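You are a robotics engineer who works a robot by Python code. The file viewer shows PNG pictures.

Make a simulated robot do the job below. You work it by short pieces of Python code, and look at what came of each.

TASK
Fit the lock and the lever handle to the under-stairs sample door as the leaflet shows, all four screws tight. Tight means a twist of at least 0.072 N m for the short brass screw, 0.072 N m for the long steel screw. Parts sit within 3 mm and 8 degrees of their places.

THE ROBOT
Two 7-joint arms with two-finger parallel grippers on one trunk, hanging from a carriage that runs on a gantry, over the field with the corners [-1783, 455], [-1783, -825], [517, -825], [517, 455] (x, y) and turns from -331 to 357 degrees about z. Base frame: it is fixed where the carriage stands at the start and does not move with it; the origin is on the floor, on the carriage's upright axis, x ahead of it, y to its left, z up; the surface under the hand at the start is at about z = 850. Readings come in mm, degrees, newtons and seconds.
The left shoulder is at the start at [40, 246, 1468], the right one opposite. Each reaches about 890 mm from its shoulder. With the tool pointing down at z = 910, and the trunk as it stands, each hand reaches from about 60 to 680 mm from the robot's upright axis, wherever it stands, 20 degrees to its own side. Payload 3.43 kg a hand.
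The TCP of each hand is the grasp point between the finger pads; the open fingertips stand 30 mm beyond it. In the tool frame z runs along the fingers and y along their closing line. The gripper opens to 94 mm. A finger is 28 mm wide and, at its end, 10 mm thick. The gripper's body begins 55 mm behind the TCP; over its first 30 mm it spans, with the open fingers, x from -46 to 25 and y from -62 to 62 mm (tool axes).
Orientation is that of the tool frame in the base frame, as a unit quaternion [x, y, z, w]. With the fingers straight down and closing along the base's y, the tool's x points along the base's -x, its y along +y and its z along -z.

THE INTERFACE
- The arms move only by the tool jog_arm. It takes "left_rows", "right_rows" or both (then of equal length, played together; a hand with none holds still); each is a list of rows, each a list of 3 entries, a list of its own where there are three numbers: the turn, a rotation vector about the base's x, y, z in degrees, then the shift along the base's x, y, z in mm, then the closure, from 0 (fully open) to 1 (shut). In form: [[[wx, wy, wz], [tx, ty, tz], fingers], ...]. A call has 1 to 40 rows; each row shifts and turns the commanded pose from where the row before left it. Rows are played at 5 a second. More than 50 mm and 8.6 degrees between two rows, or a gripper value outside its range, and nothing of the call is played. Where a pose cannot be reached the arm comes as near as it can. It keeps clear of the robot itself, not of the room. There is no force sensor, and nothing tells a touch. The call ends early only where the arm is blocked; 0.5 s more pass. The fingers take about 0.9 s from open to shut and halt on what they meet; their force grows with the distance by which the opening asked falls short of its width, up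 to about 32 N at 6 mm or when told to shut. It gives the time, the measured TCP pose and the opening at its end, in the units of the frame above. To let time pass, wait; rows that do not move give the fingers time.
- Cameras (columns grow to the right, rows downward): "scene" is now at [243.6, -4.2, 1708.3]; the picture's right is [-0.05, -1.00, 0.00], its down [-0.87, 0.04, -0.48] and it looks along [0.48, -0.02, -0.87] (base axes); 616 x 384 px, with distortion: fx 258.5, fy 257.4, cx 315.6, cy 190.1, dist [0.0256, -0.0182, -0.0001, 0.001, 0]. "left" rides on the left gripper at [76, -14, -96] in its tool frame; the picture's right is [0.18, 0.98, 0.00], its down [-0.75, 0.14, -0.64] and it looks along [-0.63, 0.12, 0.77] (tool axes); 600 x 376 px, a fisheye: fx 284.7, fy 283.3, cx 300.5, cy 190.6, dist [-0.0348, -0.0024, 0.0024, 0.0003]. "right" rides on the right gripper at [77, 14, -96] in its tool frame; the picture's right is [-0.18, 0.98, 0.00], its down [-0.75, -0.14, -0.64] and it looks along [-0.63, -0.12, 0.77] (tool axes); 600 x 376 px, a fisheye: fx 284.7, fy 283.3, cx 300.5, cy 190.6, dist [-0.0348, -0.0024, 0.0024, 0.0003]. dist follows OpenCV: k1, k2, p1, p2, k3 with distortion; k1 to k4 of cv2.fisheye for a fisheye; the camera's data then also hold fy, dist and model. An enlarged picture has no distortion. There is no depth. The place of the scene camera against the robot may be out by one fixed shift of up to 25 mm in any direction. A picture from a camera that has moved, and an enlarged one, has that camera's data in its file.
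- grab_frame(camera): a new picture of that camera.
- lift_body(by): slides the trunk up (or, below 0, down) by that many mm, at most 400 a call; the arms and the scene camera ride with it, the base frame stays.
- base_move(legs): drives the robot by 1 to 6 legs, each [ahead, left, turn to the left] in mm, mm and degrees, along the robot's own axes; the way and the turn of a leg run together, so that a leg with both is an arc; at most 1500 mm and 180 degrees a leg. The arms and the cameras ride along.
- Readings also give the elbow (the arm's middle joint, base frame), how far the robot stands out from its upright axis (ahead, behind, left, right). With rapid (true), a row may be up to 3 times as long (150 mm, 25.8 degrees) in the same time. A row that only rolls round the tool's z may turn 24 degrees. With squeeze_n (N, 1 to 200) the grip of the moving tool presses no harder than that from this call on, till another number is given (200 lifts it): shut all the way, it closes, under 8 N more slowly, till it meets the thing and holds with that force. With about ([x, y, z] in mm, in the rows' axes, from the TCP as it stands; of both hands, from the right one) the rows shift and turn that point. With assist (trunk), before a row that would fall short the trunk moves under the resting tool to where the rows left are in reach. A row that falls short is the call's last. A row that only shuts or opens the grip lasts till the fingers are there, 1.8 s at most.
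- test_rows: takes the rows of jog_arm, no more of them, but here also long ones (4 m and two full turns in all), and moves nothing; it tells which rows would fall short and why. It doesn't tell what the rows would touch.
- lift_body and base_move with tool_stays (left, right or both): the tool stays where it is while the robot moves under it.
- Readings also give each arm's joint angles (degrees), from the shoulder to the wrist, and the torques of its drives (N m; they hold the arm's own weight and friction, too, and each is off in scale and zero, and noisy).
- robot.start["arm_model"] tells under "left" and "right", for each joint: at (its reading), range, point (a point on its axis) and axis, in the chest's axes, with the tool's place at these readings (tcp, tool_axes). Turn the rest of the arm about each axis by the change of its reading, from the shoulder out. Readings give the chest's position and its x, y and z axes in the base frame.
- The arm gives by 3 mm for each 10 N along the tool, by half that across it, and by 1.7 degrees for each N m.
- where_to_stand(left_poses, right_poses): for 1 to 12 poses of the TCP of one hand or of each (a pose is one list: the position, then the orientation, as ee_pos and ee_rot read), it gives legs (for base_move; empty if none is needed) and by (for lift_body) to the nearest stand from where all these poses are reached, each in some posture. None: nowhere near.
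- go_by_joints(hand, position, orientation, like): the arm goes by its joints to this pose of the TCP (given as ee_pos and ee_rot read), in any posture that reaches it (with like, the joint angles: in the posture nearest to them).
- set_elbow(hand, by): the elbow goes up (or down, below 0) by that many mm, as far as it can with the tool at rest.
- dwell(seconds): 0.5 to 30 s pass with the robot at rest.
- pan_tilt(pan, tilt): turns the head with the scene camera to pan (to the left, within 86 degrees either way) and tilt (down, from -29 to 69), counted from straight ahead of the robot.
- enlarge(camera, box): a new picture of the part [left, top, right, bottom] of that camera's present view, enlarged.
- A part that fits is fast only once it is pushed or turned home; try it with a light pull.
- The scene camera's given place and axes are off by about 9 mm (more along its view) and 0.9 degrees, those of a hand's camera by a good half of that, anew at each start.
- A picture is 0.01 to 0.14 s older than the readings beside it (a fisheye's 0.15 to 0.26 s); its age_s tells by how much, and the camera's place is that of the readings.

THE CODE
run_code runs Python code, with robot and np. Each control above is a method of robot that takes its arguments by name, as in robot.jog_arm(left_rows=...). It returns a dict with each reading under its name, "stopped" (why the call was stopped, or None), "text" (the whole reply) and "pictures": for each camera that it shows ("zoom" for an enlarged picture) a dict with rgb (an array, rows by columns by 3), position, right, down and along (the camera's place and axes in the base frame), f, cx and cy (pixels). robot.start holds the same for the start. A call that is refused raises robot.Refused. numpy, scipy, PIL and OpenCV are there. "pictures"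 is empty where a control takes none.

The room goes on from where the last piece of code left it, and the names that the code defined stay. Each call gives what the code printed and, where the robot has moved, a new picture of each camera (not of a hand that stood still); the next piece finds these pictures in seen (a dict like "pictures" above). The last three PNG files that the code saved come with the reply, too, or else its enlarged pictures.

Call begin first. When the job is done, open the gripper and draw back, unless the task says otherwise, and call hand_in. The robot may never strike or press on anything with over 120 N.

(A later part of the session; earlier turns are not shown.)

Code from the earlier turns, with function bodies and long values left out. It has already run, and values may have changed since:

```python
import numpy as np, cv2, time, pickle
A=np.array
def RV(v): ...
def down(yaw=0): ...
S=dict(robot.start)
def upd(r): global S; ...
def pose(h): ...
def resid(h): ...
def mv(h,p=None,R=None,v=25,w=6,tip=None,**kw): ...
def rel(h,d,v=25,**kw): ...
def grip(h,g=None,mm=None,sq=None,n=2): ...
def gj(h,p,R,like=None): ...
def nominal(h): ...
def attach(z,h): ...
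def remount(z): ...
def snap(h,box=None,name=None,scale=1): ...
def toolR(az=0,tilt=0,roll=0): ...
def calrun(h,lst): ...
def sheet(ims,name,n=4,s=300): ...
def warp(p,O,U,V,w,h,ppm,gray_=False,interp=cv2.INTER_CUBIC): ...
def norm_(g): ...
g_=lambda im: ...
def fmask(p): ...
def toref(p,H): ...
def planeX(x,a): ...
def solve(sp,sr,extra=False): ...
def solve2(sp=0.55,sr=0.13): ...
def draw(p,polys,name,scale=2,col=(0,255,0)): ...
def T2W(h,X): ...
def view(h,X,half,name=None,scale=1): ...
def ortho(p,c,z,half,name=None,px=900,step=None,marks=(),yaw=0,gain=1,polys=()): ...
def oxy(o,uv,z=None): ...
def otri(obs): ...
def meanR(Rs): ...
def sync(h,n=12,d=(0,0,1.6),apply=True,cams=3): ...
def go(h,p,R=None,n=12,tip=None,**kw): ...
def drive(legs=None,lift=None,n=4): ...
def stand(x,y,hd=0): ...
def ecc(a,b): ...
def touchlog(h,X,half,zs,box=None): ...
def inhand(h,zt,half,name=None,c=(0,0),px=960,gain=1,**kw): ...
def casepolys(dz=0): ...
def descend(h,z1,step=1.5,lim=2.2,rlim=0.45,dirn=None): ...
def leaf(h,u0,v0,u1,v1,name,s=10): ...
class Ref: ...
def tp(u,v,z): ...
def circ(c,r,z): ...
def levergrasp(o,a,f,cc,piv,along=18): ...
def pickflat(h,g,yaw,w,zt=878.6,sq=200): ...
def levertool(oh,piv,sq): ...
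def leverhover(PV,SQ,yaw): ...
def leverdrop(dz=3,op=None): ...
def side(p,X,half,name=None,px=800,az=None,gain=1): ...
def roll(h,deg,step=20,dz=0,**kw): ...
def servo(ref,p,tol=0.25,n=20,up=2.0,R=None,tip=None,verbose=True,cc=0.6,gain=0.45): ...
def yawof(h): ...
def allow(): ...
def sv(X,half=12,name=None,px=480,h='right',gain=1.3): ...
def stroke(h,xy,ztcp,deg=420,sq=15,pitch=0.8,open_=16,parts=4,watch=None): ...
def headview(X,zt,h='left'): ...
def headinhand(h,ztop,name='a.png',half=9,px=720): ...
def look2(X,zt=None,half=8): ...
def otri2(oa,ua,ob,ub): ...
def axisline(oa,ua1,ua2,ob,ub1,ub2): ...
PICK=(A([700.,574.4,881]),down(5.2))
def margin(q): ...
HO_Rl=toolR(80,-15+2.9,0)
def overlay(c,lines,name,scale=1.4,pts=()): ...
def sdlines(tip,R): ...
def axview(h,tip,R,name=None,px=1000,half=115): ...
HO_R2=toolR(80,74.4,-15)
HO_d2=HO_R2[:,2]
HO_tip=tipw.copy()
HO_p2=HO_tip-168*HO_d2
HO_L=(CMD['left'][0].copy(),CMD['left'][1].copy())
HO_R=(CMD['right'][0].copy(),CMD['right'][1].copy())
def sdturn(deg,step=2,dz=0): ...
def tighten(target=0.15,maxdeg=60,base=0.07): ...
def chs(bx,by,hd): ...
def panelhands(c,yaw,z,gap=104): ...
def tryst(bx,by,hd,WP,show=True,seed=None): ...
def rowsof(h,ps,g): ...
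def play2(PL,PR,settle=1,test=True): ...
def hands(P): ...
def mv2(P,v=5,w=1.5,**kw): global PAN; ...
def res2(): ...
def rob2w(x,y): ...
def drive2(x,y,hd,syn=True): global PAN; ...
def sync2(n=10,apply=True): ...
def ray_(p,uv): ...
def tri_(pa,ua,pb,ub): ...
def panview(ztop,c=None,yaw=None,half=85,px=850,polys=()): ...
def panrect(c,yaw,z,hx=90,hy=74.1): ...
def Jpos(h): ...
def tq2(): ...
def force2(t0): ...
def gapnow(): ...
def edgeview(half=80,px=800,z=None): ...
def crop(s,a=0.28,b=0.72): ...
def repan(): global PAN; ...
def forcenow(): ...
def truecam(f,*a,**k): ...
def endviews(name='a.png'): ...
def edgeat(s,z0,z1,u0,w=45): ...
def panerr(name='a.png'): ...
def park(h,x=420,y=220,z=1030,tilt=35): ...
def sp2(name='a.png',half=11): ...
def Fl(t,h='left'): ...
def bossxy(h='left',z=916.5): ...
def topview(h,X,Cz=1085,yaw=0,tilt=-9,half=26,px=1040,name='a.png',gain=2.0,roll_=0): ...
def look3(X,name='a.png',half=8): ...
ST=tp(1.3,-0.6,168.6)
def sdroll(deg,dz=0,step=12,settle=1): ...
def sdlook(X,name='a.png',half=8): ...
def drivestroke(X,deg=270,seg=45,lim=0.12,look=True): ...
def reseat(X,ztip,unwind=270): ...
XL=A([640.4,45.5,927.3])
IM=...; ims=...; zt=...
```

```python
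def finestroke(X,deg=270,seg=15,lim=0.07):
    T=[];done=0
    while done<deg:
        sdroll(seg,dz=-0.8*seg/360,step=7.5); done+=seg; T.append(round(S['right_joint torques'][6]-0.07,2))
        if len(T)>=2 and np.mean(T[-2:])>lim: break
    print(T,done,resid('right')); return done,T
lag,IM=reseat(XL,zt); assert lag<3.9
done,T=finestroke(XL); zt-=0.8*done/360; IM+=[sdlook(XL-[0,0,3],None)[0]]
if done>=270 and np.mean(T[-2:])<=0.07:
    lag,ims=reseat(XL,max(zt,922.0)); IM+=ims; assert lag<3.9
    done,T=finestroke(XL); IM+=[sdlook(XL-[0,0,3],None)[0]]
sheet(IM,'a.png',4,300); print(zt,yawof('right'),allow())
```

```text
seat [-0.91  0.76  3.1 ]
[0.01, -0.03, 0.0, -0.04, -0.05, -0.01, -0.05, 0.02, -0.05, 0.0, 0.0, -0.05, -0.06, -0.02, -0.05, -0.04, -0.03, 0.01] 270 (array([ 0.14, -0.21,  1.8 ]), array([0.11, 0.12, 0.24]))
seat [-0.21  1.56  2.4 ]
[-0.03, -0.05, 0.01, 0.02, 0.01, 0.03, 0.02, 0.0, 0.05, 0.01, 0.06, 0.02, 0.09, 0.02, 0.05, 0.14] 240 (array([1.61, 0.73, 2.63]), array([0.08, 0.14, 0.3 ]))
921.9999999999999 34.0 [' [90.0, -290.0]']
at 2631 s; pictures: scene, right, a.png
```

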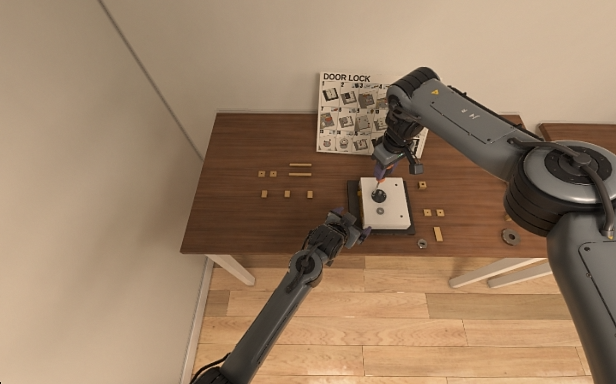

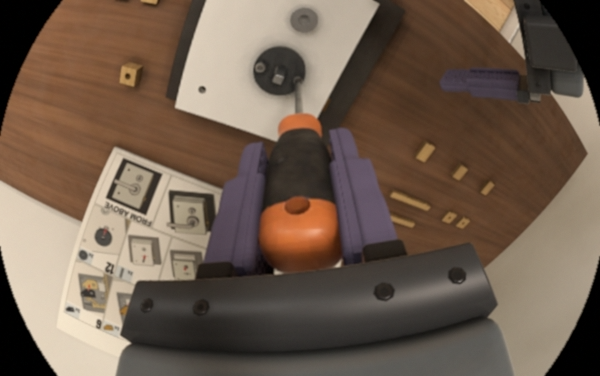

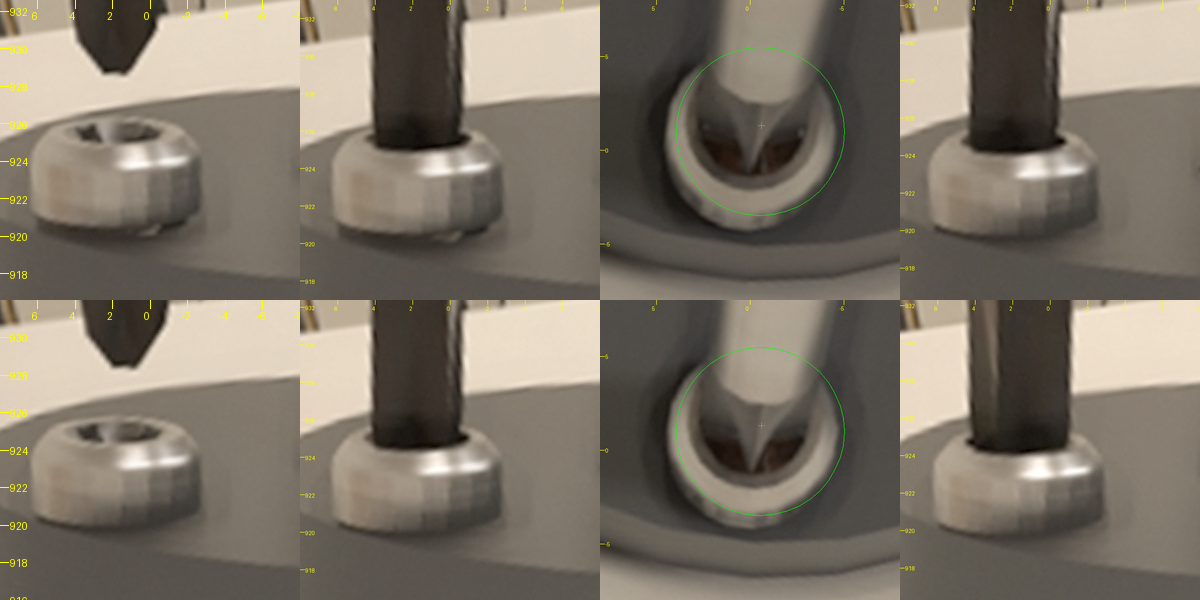

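```python
x=T2W('right',ST)[0]; mv('right',[XL[0],XL[1],919.2],tip=ST,v=1,test=False); print(resid('right'))
T=tighten(0.15,64); sdlook(XL-[0,0,3]); print(allow())
```

```text
(array([1.61, 0.73, 2.9 ]), array([0.08, 0.14, 0.19]))
[0.09 0.19 0.16 0.07 0.13 0.14 0.09 0.17 0.19 0.1  0.17] deg 22 (array([-1.8 , -1.62,  2.5 ]), array([0.11, 0.01, 0.29]))
[' [70.0, -310.0]']
at 2639 s; pictures: scene, right, a.png
```

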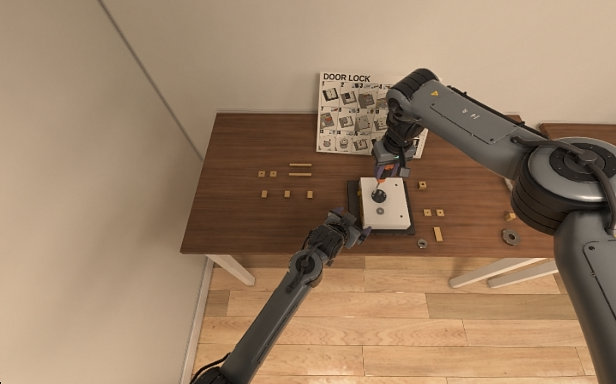

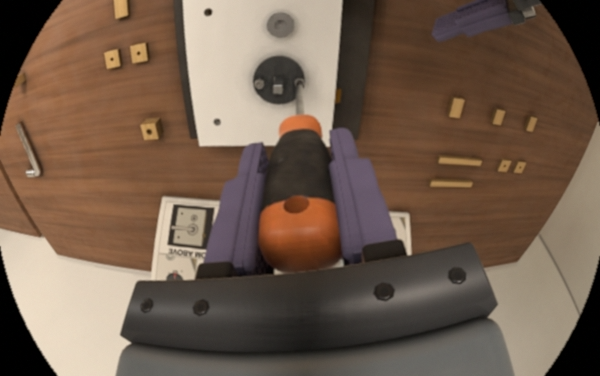

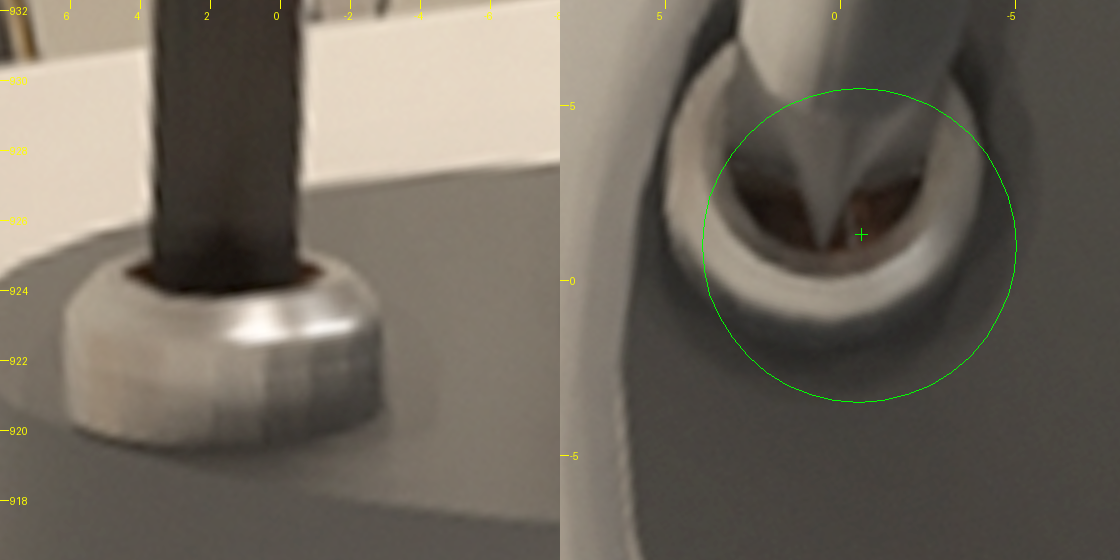

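```python
sdturn(-2)
rel('right',[0,0,8],v=2,test=False); rel('right',[0,0,30],v=6,test=False)
t=inhand('right',168,12,'b.png',px=720,gain=1.0,marks=[(0,0,-168)])
sdroll(-(270-yawof('right')),step=8.4); print(yawof('right'))
mv('right',[640.4,5,957],tip=ST,v=6); print(go('right',[640.4,6,937],down(-90),tip=ST,v=5),S['right_joint angles'])
XR=A([640.4,7.5,927.3]); sdlook(XR,half=10);
```

```text
-90.0
(array([-0.39, -0.78,  2.25]), array([ 0.21, -0.33, -0.03])) [95.3, 15.5, -128.8, 53.5, -61.4, 25.8, -136.7]
at 2661 s; pictures: scene, right, b.png, a.png
```

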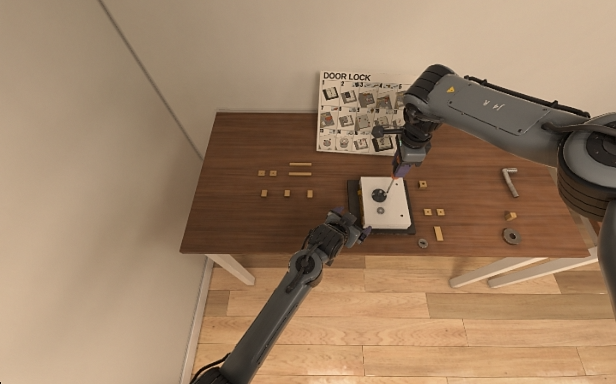

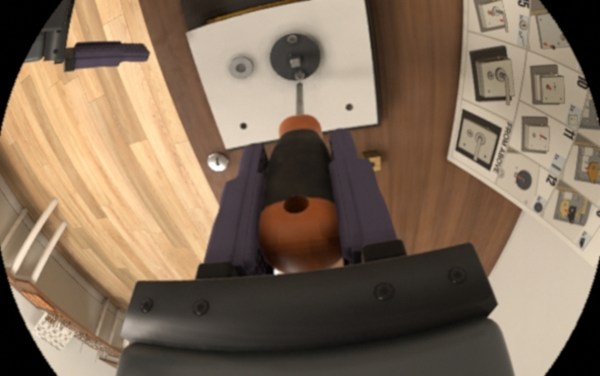

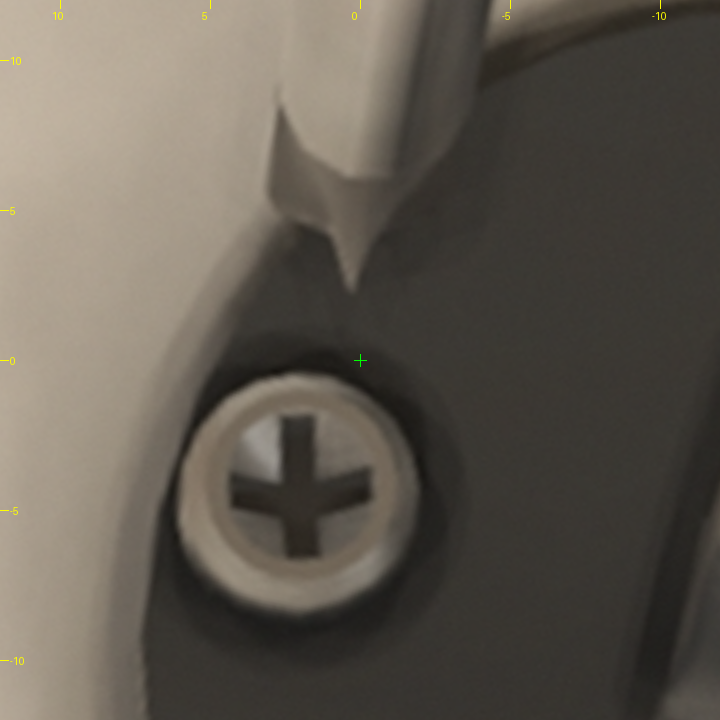

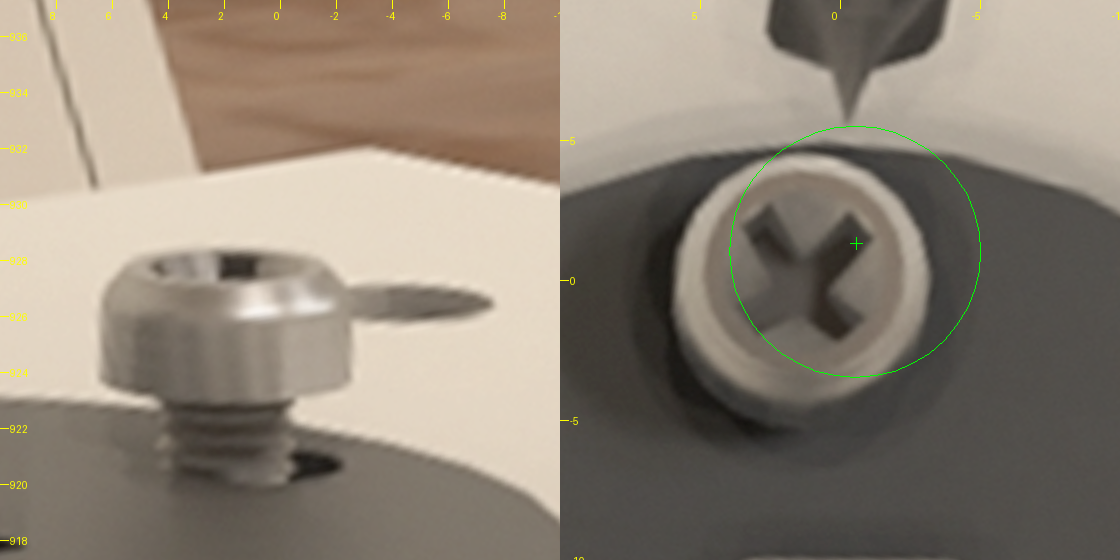

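```python
ST=tp(4.0,0.1,168.6); XR=A([642.3,7.0,927.3])
mv('right',[XR[0],XR[1],934],down(-136),tip=ST,v=2,w=7,test=False)
mv('right',[XR[0],XR[1],928.5],tip=ST,v=2,test=False); ims=list(sdlook(XR,'a.png')); print(resid('right'))
```

```text
(array([-1.31,  0.65,  1.2 ]), array([ 0.17,  0.19, -0.06]))
at 2663 s; pictures: scene, right, a.png
```

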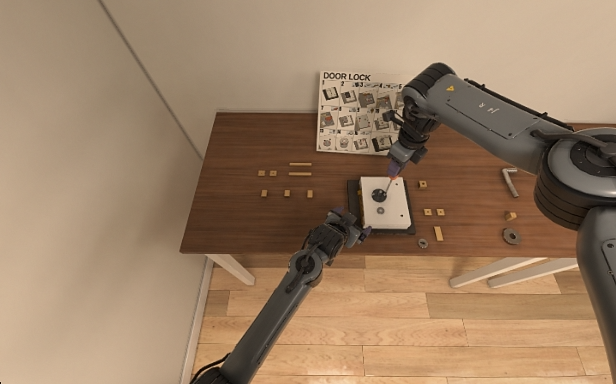

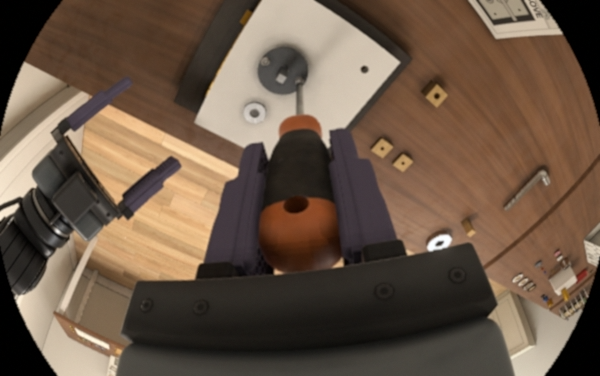

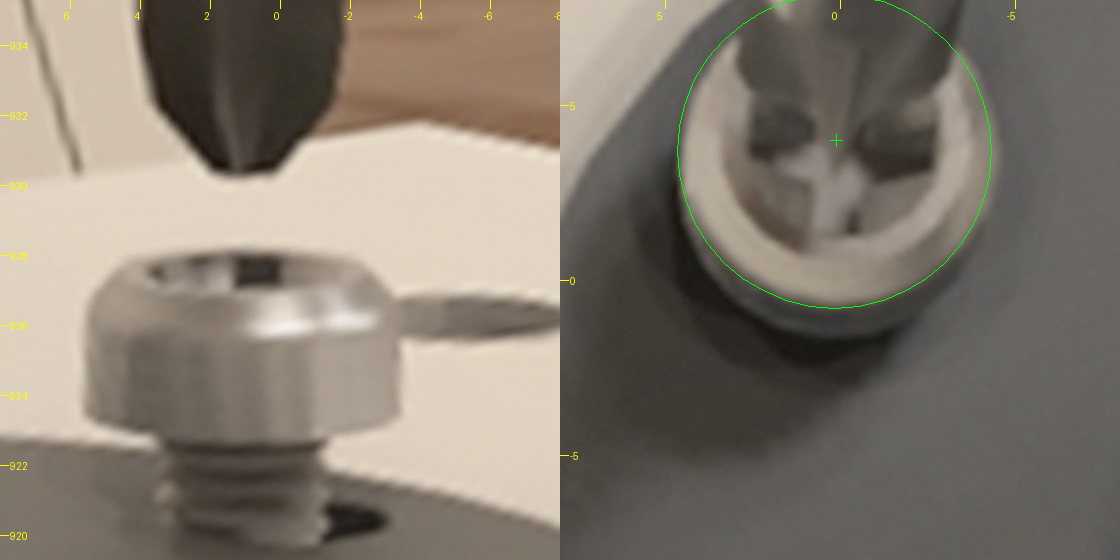

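```python
zt=924.0
mv('right',[XR[0],XR[1],zt-0.5],tip=ST,v=1.2,test=False); mv('right',[XR[0],XR[1],zt-2],tip=ST,v=1,test=False); print(resid('right'))
IM=list(sdlook(XR,None))
done,ims=drivestroke(XR,deg=230,seg=46); IM+=ims+[sdlook(XR-[0,0,0.5],None)[1]]; zt-=0.5
sheet(IM,'a.png',4,300); print(yawof('right'),S['right_joint angles'])
```

```text
(array([-0.21,  1.05,  3.3 ]), array([0.55, 0.47, 0.05]))
46 -0.04 [-0.9  0.1  3.7] [ 0.1  0.1 -0.1]
92 0.01 [-0.9  0.2  2.8] [ 0.2 -0.1  0.1]
138 -0.03 [-1.4  1.   2.3] [ 0.1 -0.1  0.2]
184 0.03 [-0.7  1.4  1.8] [ 0.1  0.5 -0.2]
230 -0.05 [-0.5  1.9  2.6] [ 0.1  0.6 -0.2]
-5.999999999999969 [85.9, 16.6, -108.3, 44.4, -73.8, 11.4, 126.4]
at 2674 s; pictures: scene, right, a.png
```

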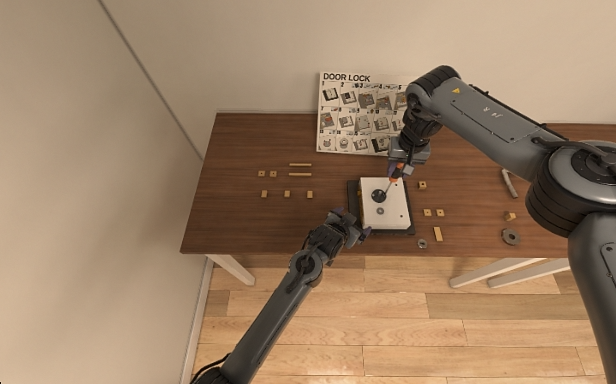

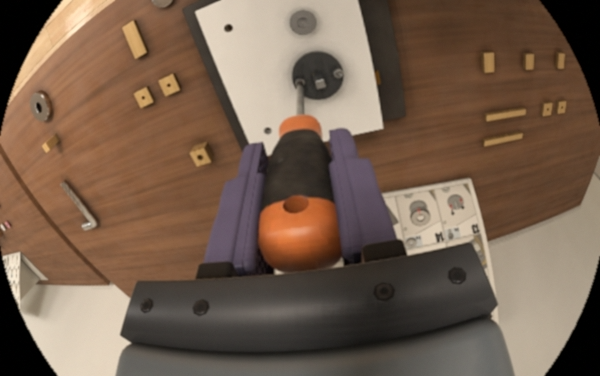

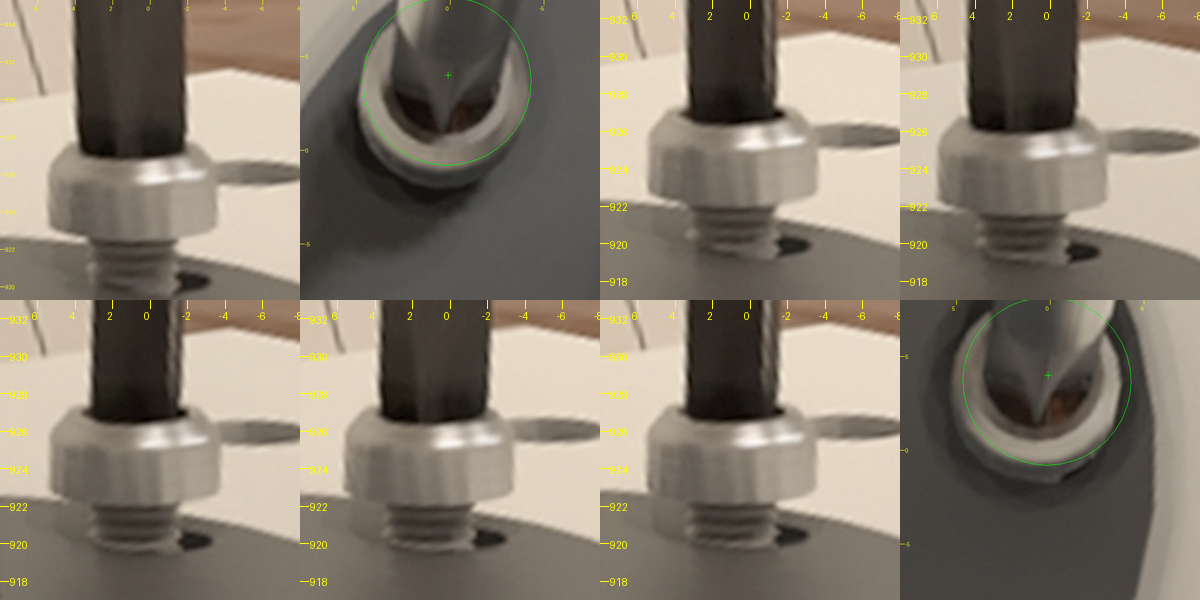

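```python
XR=A([642.3,6.8,927.3]); zt=923.9; IM=[]
for k in range(3):
    lag,ims=reseat(XR,zt); IM+=ims
    if lag>4.3: print('not seated'); break
    done,ims=drivestroke(XR,seg=90); IM.append(ims[-1]); zt-=0.8*done/360
    if done<270: break
sheet(IM,'a.png',4,300); print(zt)
```

```text
seat [ 0.38 -0.59  4.2 ]
90 0.05 [-0.3  0.1  1.2] [ 0.6  0.2 -0.2]
180 0.02 [-0.1  0.7  2. ] [ 0.2  0.3 -0.6]
270 0.03 [-0.2  0.3  3.3] [ 0.4  0.3 -0.4]
seat [-1.22 -0.09  2.1 ]
90 -0.04 [0.2 0.1 2.1] [ 0.3  0.1 -0.3]
180 0.03 [-0.8  0.9  2.4] [ 0.2  0.1 -0.2]
270 0.04 [-2.7  2.5  2.1] [-0.1  0.1 -0.5]
seat [-1.22  0.71  2.4 ]
90 -0.04 [-0.8  0.5  1.9] [ 0.5  0.1 -0.5]
180 -0.04 [-0.5  1.4  3.5] [-0.1 -0.1 -0.2]
270 0.01 [-0.9  0.9  2.9] [ 0.4  0.2 -0.4]
922.0999999999999
at 2731 s; pictures: scene, a.png
```

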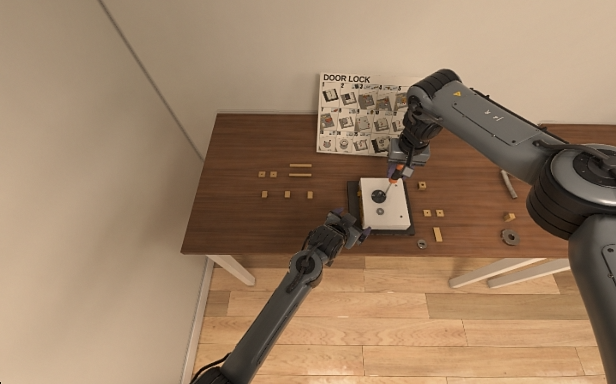

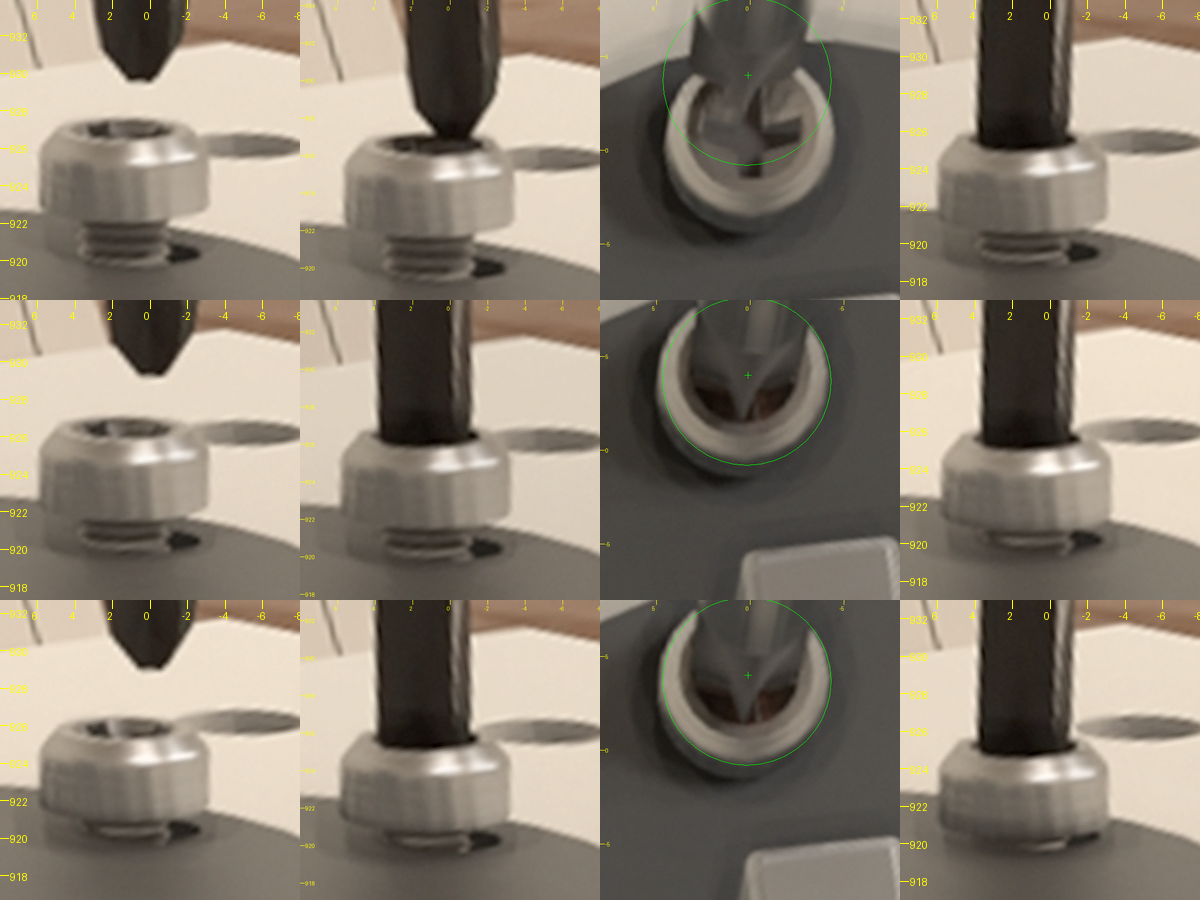

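```python
XR=A([642.4,7.6,927.3])
lag,IM=reseat(XR,zt); assert lag<3.9
done,T=finestroke(XR); zt-=0.8*done/360; IM+=[sdlook(XR-[0,0,3],None)[0]]
if done>=270 and np.mean(T[-2:])<=0.07:
    lag,ims=reseat(XR,max(zt,921.5)); IM+=ims; assert lag<3.9
    done,T=finestroke(XR); IM+=[sdlook(XR-[0,0,3],None)[0]]
sheet(IM,'a.png',4,300); print(zt,yawof('right'),allow())
```

```text
seat [-1.72  1.01  2.2 ]
[-0.01, -0.02, -0.01, 0.01, 0.03, -0.02, 0.02, -0.02, -0.05, -0.04, -0.01, -0.02, 0.0, -0.04, 0.0, -0.04, -0.05, -0.04] 270 (array([-0.81,  0.88,  1.9 ]), array([ 0.24,  0.22, -0.31]))
seat [-0.32  0.21  2.8 ]
[-0.04, -0.03, -0.06, -0.02, 0.0, -0.02, 0.02, 0.01, -0.04, 0.02, -0.01, 0.05, 0.04, 0.08, 0.13] 225 (array([-1.15, -0.11,  2.6 ]), array([ 0.11,  0.04, -0.21]))
921.4999999999999 39.000000000000085 [' [100.0, -280.0]']
at 2783 s; pictures: scene, right, a.png
```

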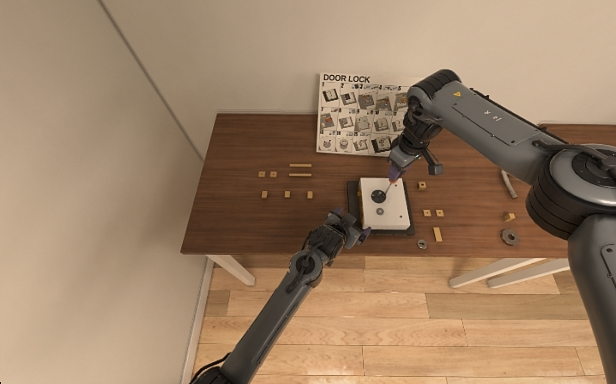

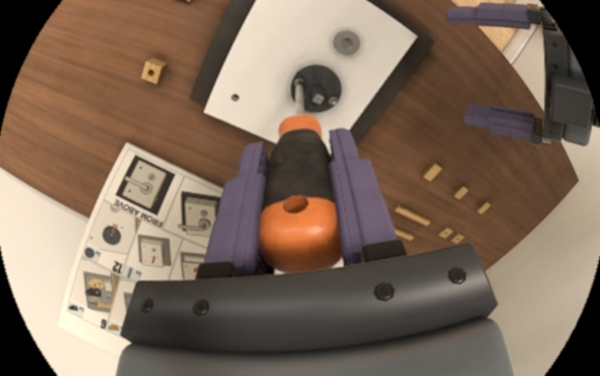

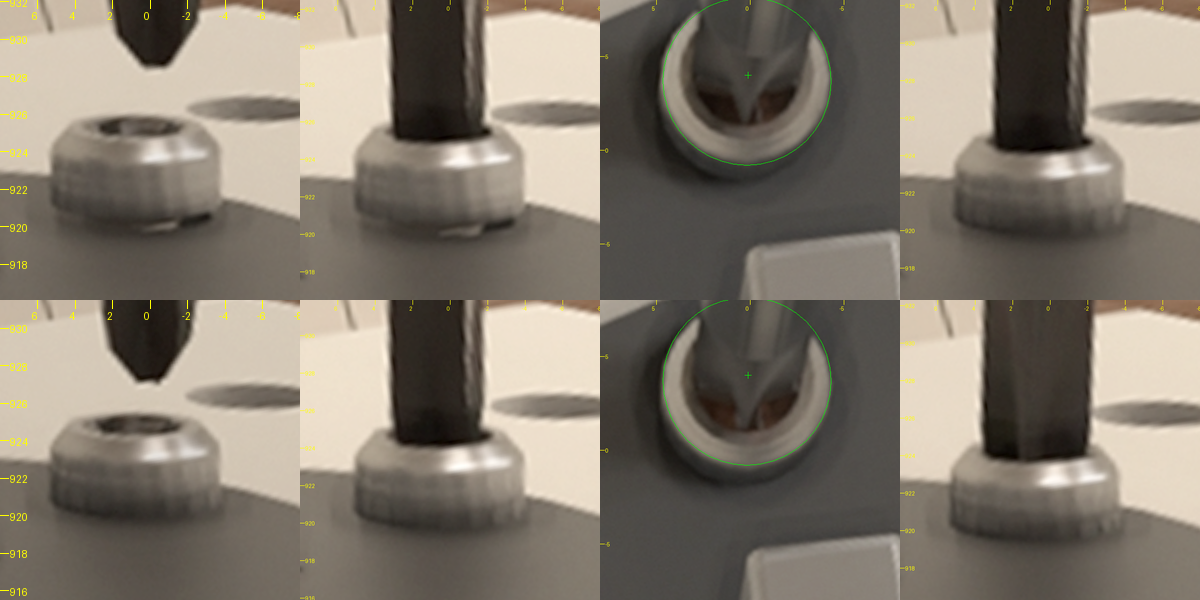

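```python
mv('right',[XR[0],XR[1],918.8],tip=ST,v=1,test=False); print(resid('right'))
T=tighten(0.15,70); sdlook(XR-[0,0,3]); print(allow())
```

```text
(array([-1.05, -0.41,  2.7 ]), array([ 0.18,  0.18, -0.21]))
[0.09 0.06 0.09 0.04 0.07 0.12 0.15 0.11 0.06 0.08 0.15 0.08 0.11 0.08 0.14 0.15 0.1  0.1  0.1  0.13 0.13 0.14 0.14 0.18 0.2 ] deg 50 (array([-1.25,  1.03,  1.7 ]), array([ 0.1 , -0.13, -0.02]))
[' [50.0, -330.0]']
at 2798 s; pictures: scene, right, a.png
```

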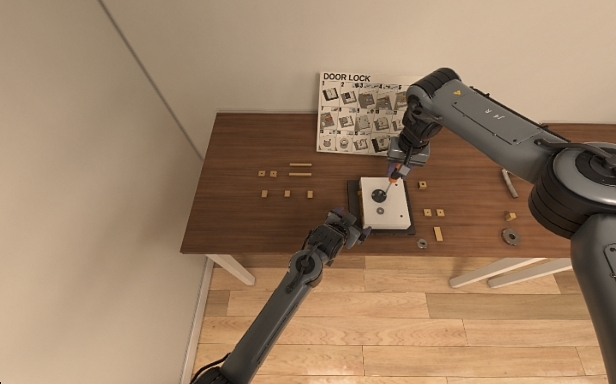

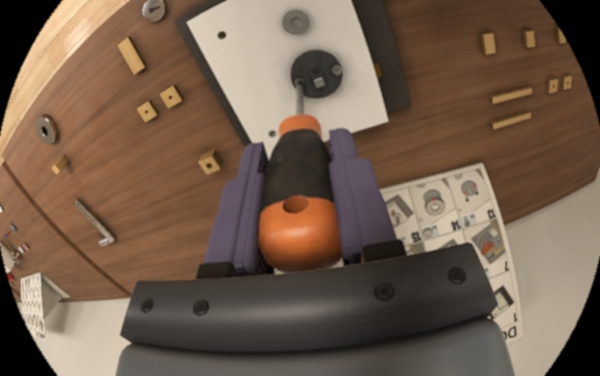

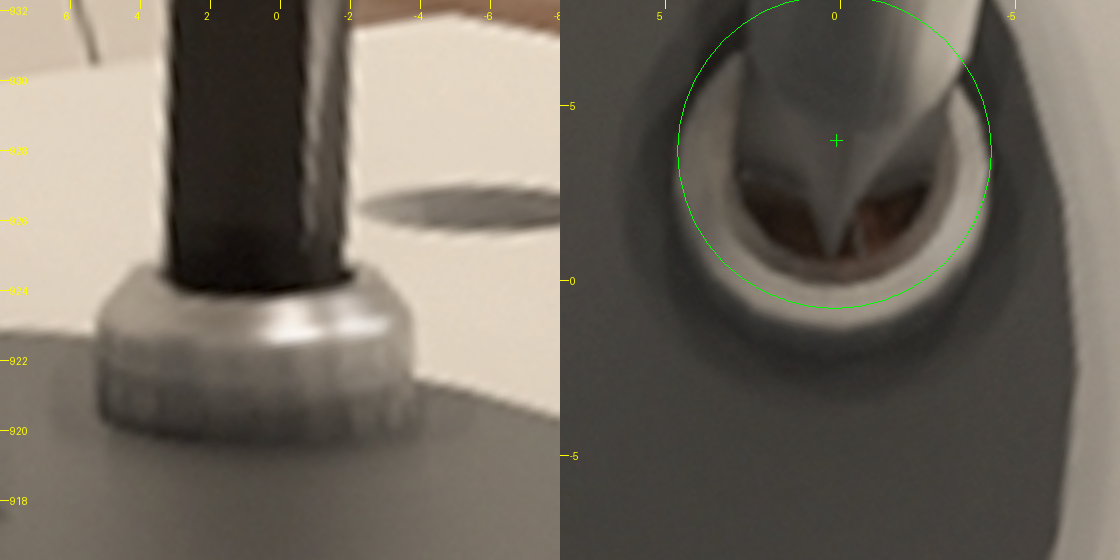

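```python
sdturn(-2)
rel('right',[0,0,8],v=2,test=False); rel('right',[0,0,30],v=6,test=False)
sdroll(-(107-yawof('right')),step=8.4); print(yawof('right'))
mv('right',[641,46,957],tip=ST,v=6); print(go('right',[641,46.3,932],tip=ST,v=5))
XL=A([641,46.3,924.2]); sdlook(XL,half=10);
```

```text
107.00000000000004
(array([-0.43, -0.69,  1.57]), array([ 0.01, -0.4 , -0.48]))
at 2816 s; pictures: scene, right, a.png
```

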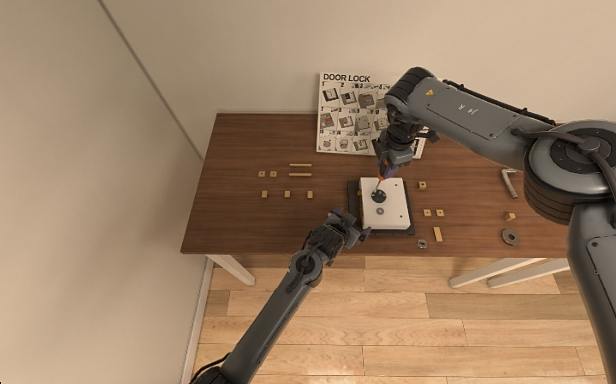

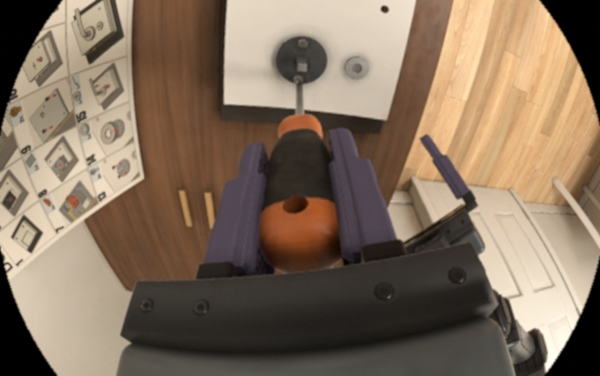

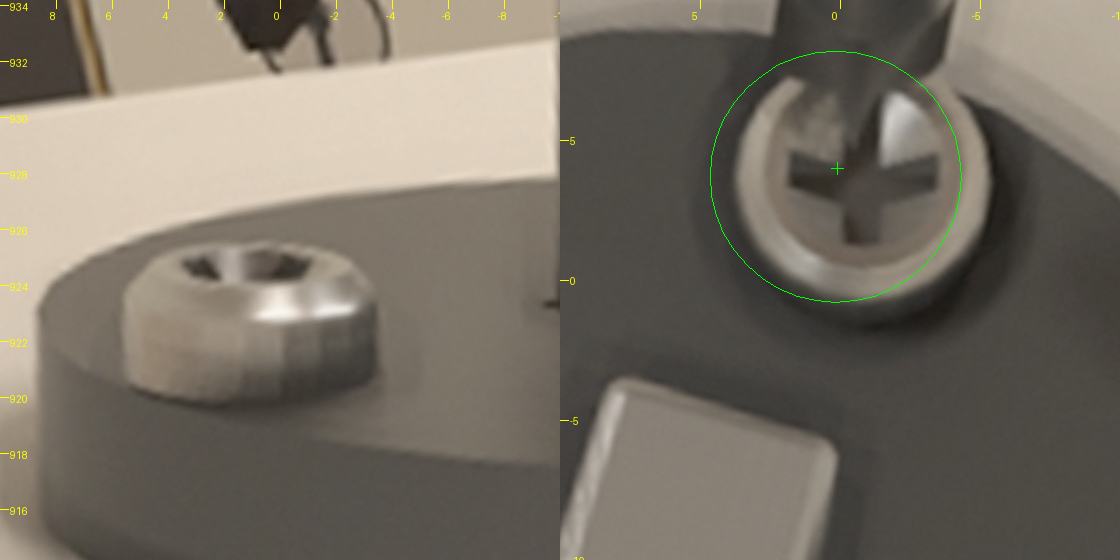

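```python
XL=A([641.6,46.5,924.2])
mv('right',[XL[0],XL[1],925.5],tip=ST,v=2,test=False); mv('right',[XL[0],XL[1],921],tip=ST,v=1.2,test=False); mv('right',[XL[0],XL[1],919.2],tip=ST,v=1,test=False); print(resid('right'))
IM=list(sdlook(XL,None))
if resid('right')[0][2]<4.2: T=tighten(0.155,24)
IM+=sdlook(XL,None); sheet(IM,'a.png',2,420)
```

```text
(array([ 0.03, -1.  ,  2.8 ]), array([-0.12,  0.23,  0.09]))
[0.02 0.   0.06 0.2  0.13 0.13 0.24] deg 14 (array([0.49, 1.29, 1.9 ]), array([-0.34,  0.48,  0.81]))
at 2822 s; pictures: scene, right, a.png
```

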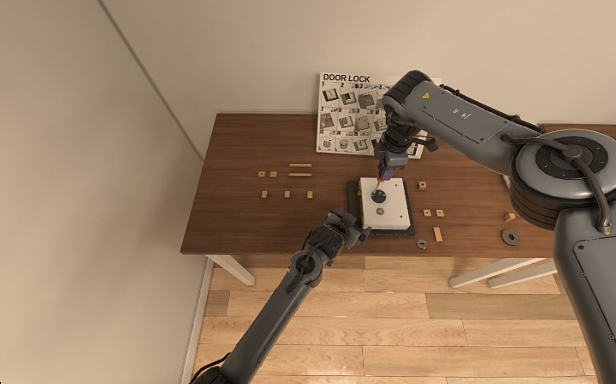

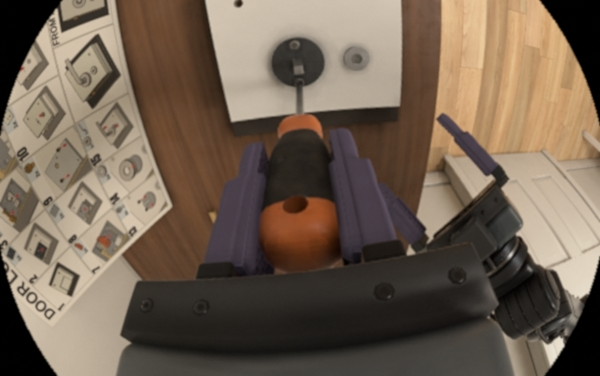

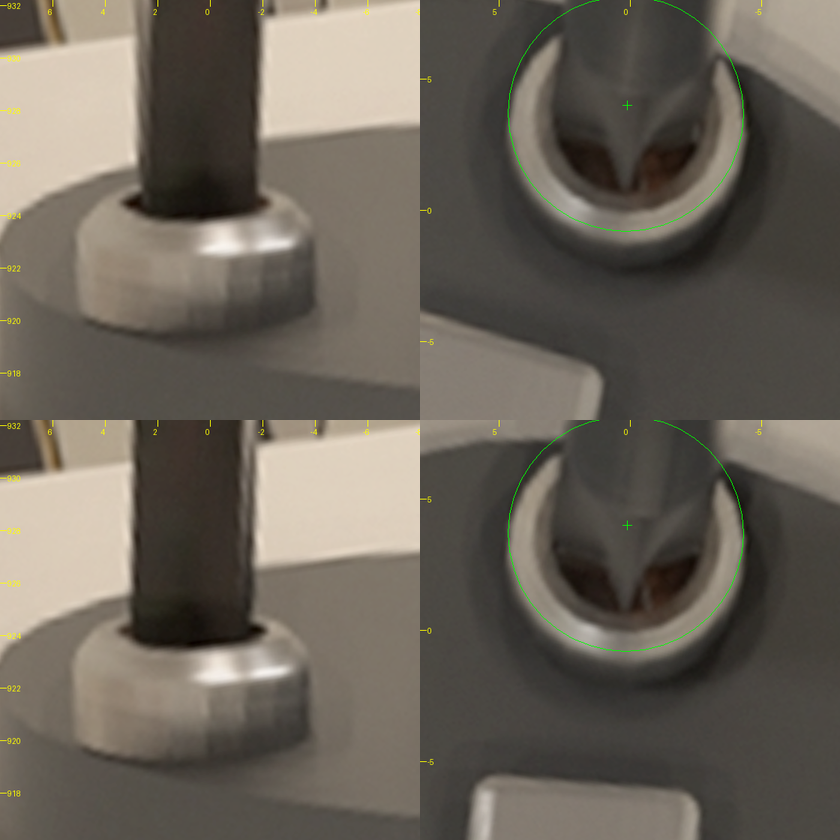

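```python
sdturn(-2)
rel('right',[0,0,8],v=2,test=False); rel('right',[0,0,30],v=6,test=False)
oT=ortho(view('right',[620,27,918],55),(620,27),920,48,'b.png',px=800,gain=1.4)
mv('left',[480,300,1020],toolR(-40,45,0),v=20); mv('left',[490,600,1060],toolR(-20,45,0),v=25)
mv('right',[645,80,958],tip=ST,v=8); sdroll(yawof('right')-10,step=8); print(yawof('right'),S['right_joint angles'])
mv('right',[640,135,950],down(10),tip=ST,v=12,w=4); mv('right',[560,250,955],toolR(50,35,0),tip=ST,v=12,w=4)
HO_R3=HO_R2@RV(A([0,1.1,0])); print(HO_R3@ST,HO_R2@tp(0.7,-0.2,168.8))
mv('right',[480,330,1005],HO_R3,v=12,w=4)
stand(192,310)
r=upd(robot.set_elbow(hand='right',by=-200)); print(r['stopped'],S['right_joint angles'],S['right_elbow'])
print(go('right',HO_R[0],HO_R3,v=10))
mv('left',[680,600,1070],toolR(60,0,0),v=20,w=6)
grip('left',mm=48,n=2)
mv('left',HO_L[0]-50*HO_Rl[:,2]+A([0,20,0]),HO_L[1],v=15,w=5)
print(go('left',HO_L[0]-45*HO_Rl[:,2],HO_L[1],v=10),S['left_joint angles'])
cL=view('left',HO_p2+70*HO_d2,100); overlay(cL,sdlines(HO_tip,HO_R2),'a.png');
```

```text
9.999999999999932 [89.6, 9.4, -110.1, 44.6, -75.1, 14.2, 117.5]
[ 27.95 160.2  -44.67] [ 28.28 160.3  -44.69]
drive None [194.0, 307.4, 0.3] [188.9, 306.7, 1467.2] []
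None [18.3, 4.8, -26.3, 66.5, -56.4, -1.7, -15.6] [364.9, 47.3, 1154.7]
(array([ 0.15,  0.13, -0.07]), array([0.06, 0.1 , 0.14]))
(array([-0.54, -0.79, -0.49]), array([ 0.11, -0.01, -0.2 ])) [11.8, -10.7, -0.2, 97.6, 4.0, -111.4, 78.2]
at 2880 s; pictures: scene, right, left, b.png, a.png
```

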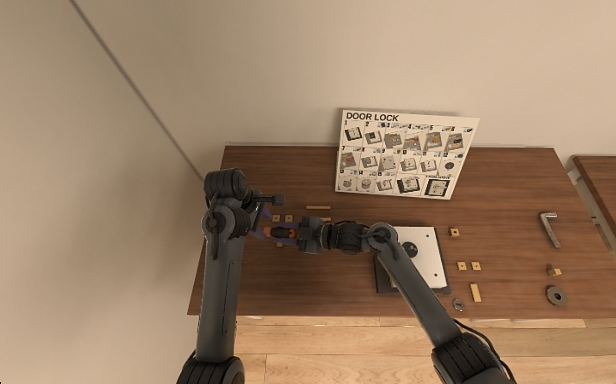

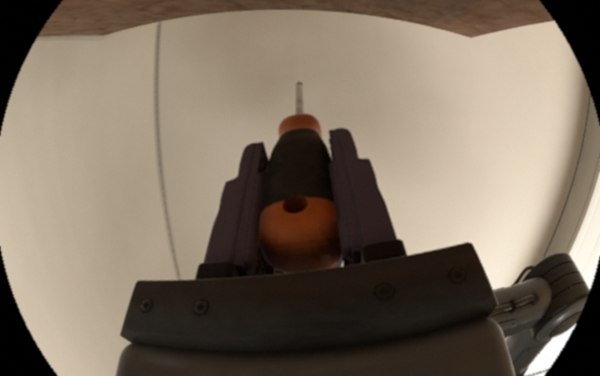

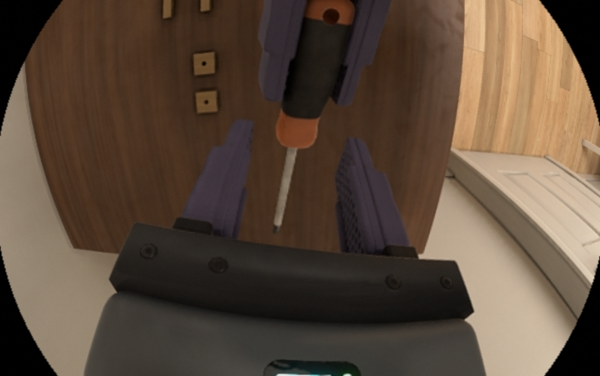

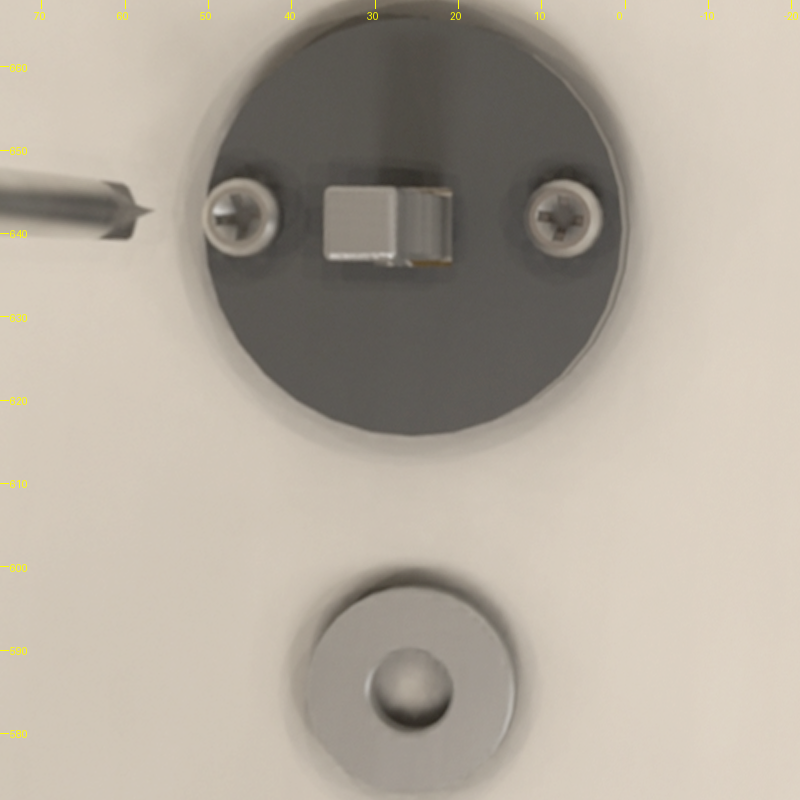

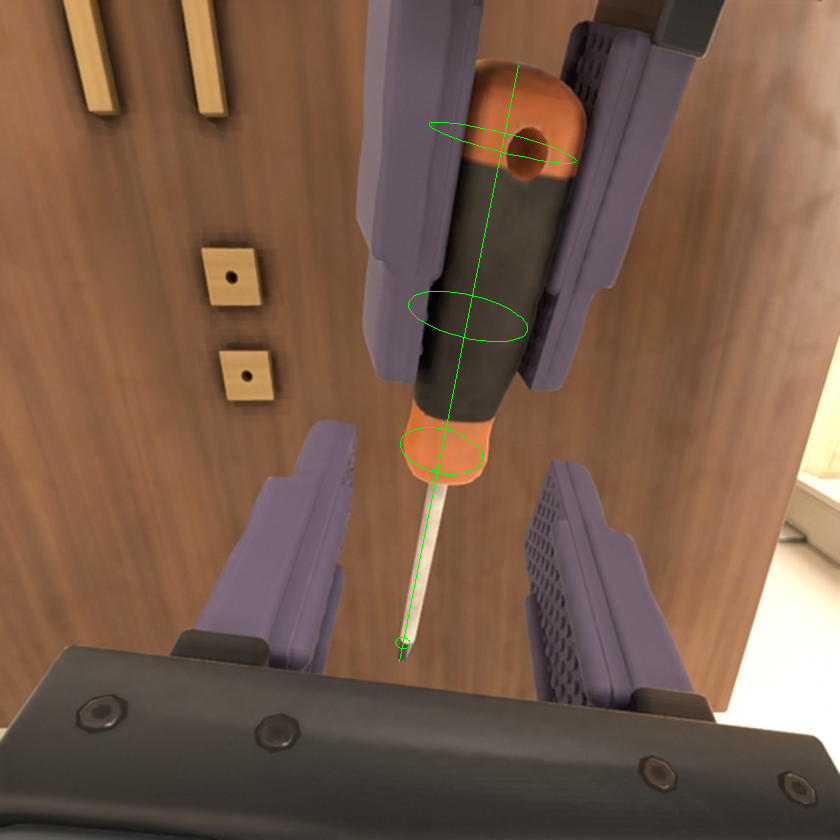

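```python
print(pose('left'), pose('right'))
mv('left',HO_L[0]-6*HO_Rl[:,2],v=8); mv('left',HO_L[0],v=3)
grip('left',1,sq=10,n=4); w=grip('left',1,sq=200,n=3); print(w)
```

```text
(array([ 670.2,  463. , 1050.8]), array([[-0.17, -0.98, -0.04],
       [-0.96,  0.18, -0.2 ],
       [ 0.21, -0.  , -0.98]])) (array([ 658.6,  399. , 1002.1]), array([[ 0.21, -0.96,  0.17],
       [-0.32,  0.1 ,  0.94],
       [-0.93, -0.25, -0.29]]))
26.7
at 2885 s; pictures: scene, left
```

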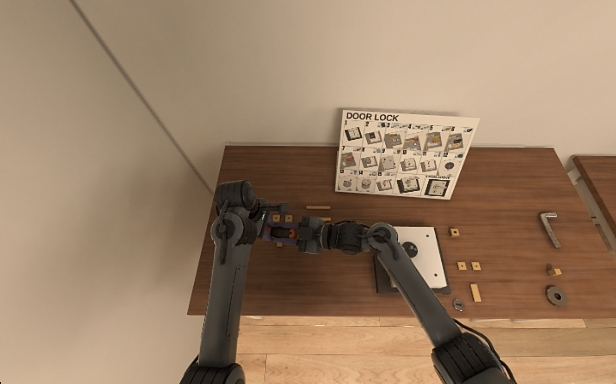

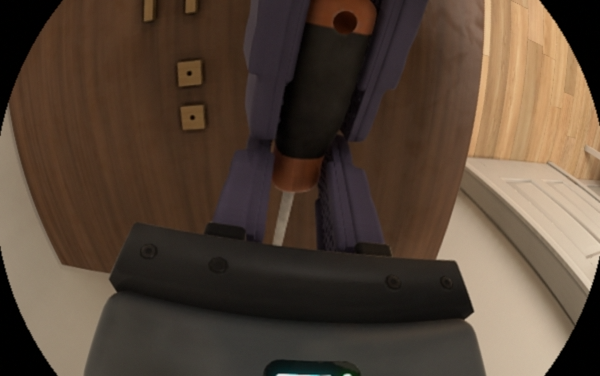

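```python
assert 24<w<29
grip('right',mm=54,n=3); rel('right',-20*HO_d2,v=6); rel('right',-75*HO_d2,v=15); mv('right',[640,250,1040],toolR(75,45,0),v=20)
mv('left',[680,500,1000],down(45),v=12,w=5); mv('left',[700,574.4,950],PICK[1],v=15,w=5); go('left',[700,574.4,905],PICK[1],v=10)
print(pose('left'), PICK)
```

```text
(array([699.4, 573.8, 905.8]), array([[-1.  , -0.09, -0.  ],
       [-0.09,  1.  ,  0.01],
       [-0.  ,  0.01, -1.  ]])) (array([700. , 574.4, 881. ]), array([[-1.  , -0.09,  0.  ],
       [-0.09,  1.  ,  0.  ],
       [ 0.  ,  0.  , -1.  ]]))
at 2904 s; pictures: scene, right, left
```

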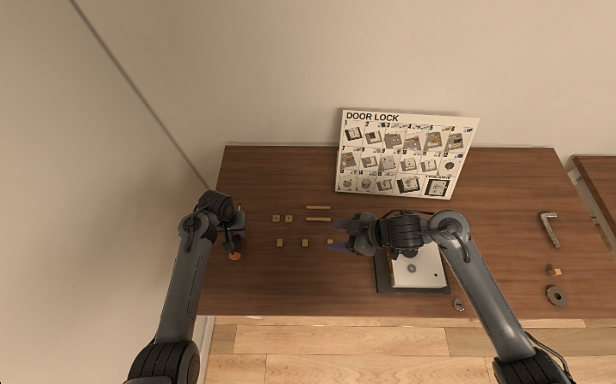

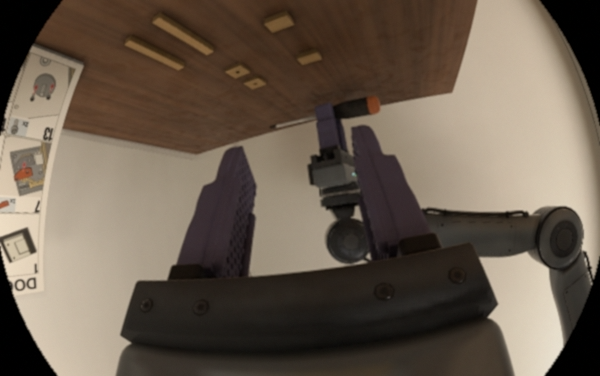

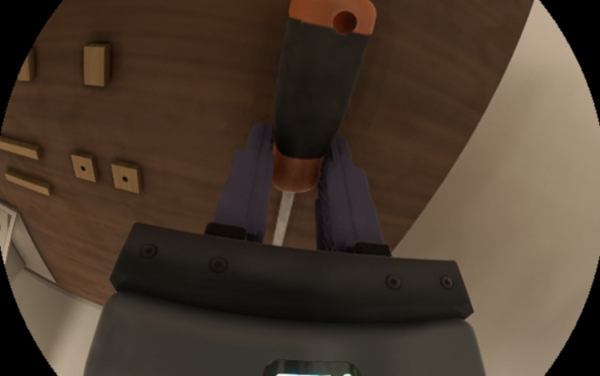

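```python
go('left',[700,574.4,895],PICK[1],v=8)
r=descend('left',880.6,step=1.8); print(r, pose('left')[0])
view('right',[700,574,870],120,'a.png')
```

```text
893.2 [-0.6  0.4 -0.1] [0. 0. 0.]
891.4 [ 0.6 -0.4  1.1] [0. 0. 0.]
889.6 [-0.5  0.9  0.2] [0. 0. 0.]
887.8 [-0.6  0.1 -0.1] [0. 0. 0.]
886.0 [-1.3  0.6  0.9] [0. 0. 0.]
884.2 [-0.2  0.2 -0.6] [0. 0. 0.]
882.4 [-0.1  0.8  0.2] [0. 0. 0.]
880.6 [0.4 0.9 1.5] [0.21 0.35 0.23]
contact
True [700.4 575.3 882.1]
at 2917 s; pictures: scene, left, a.png
```

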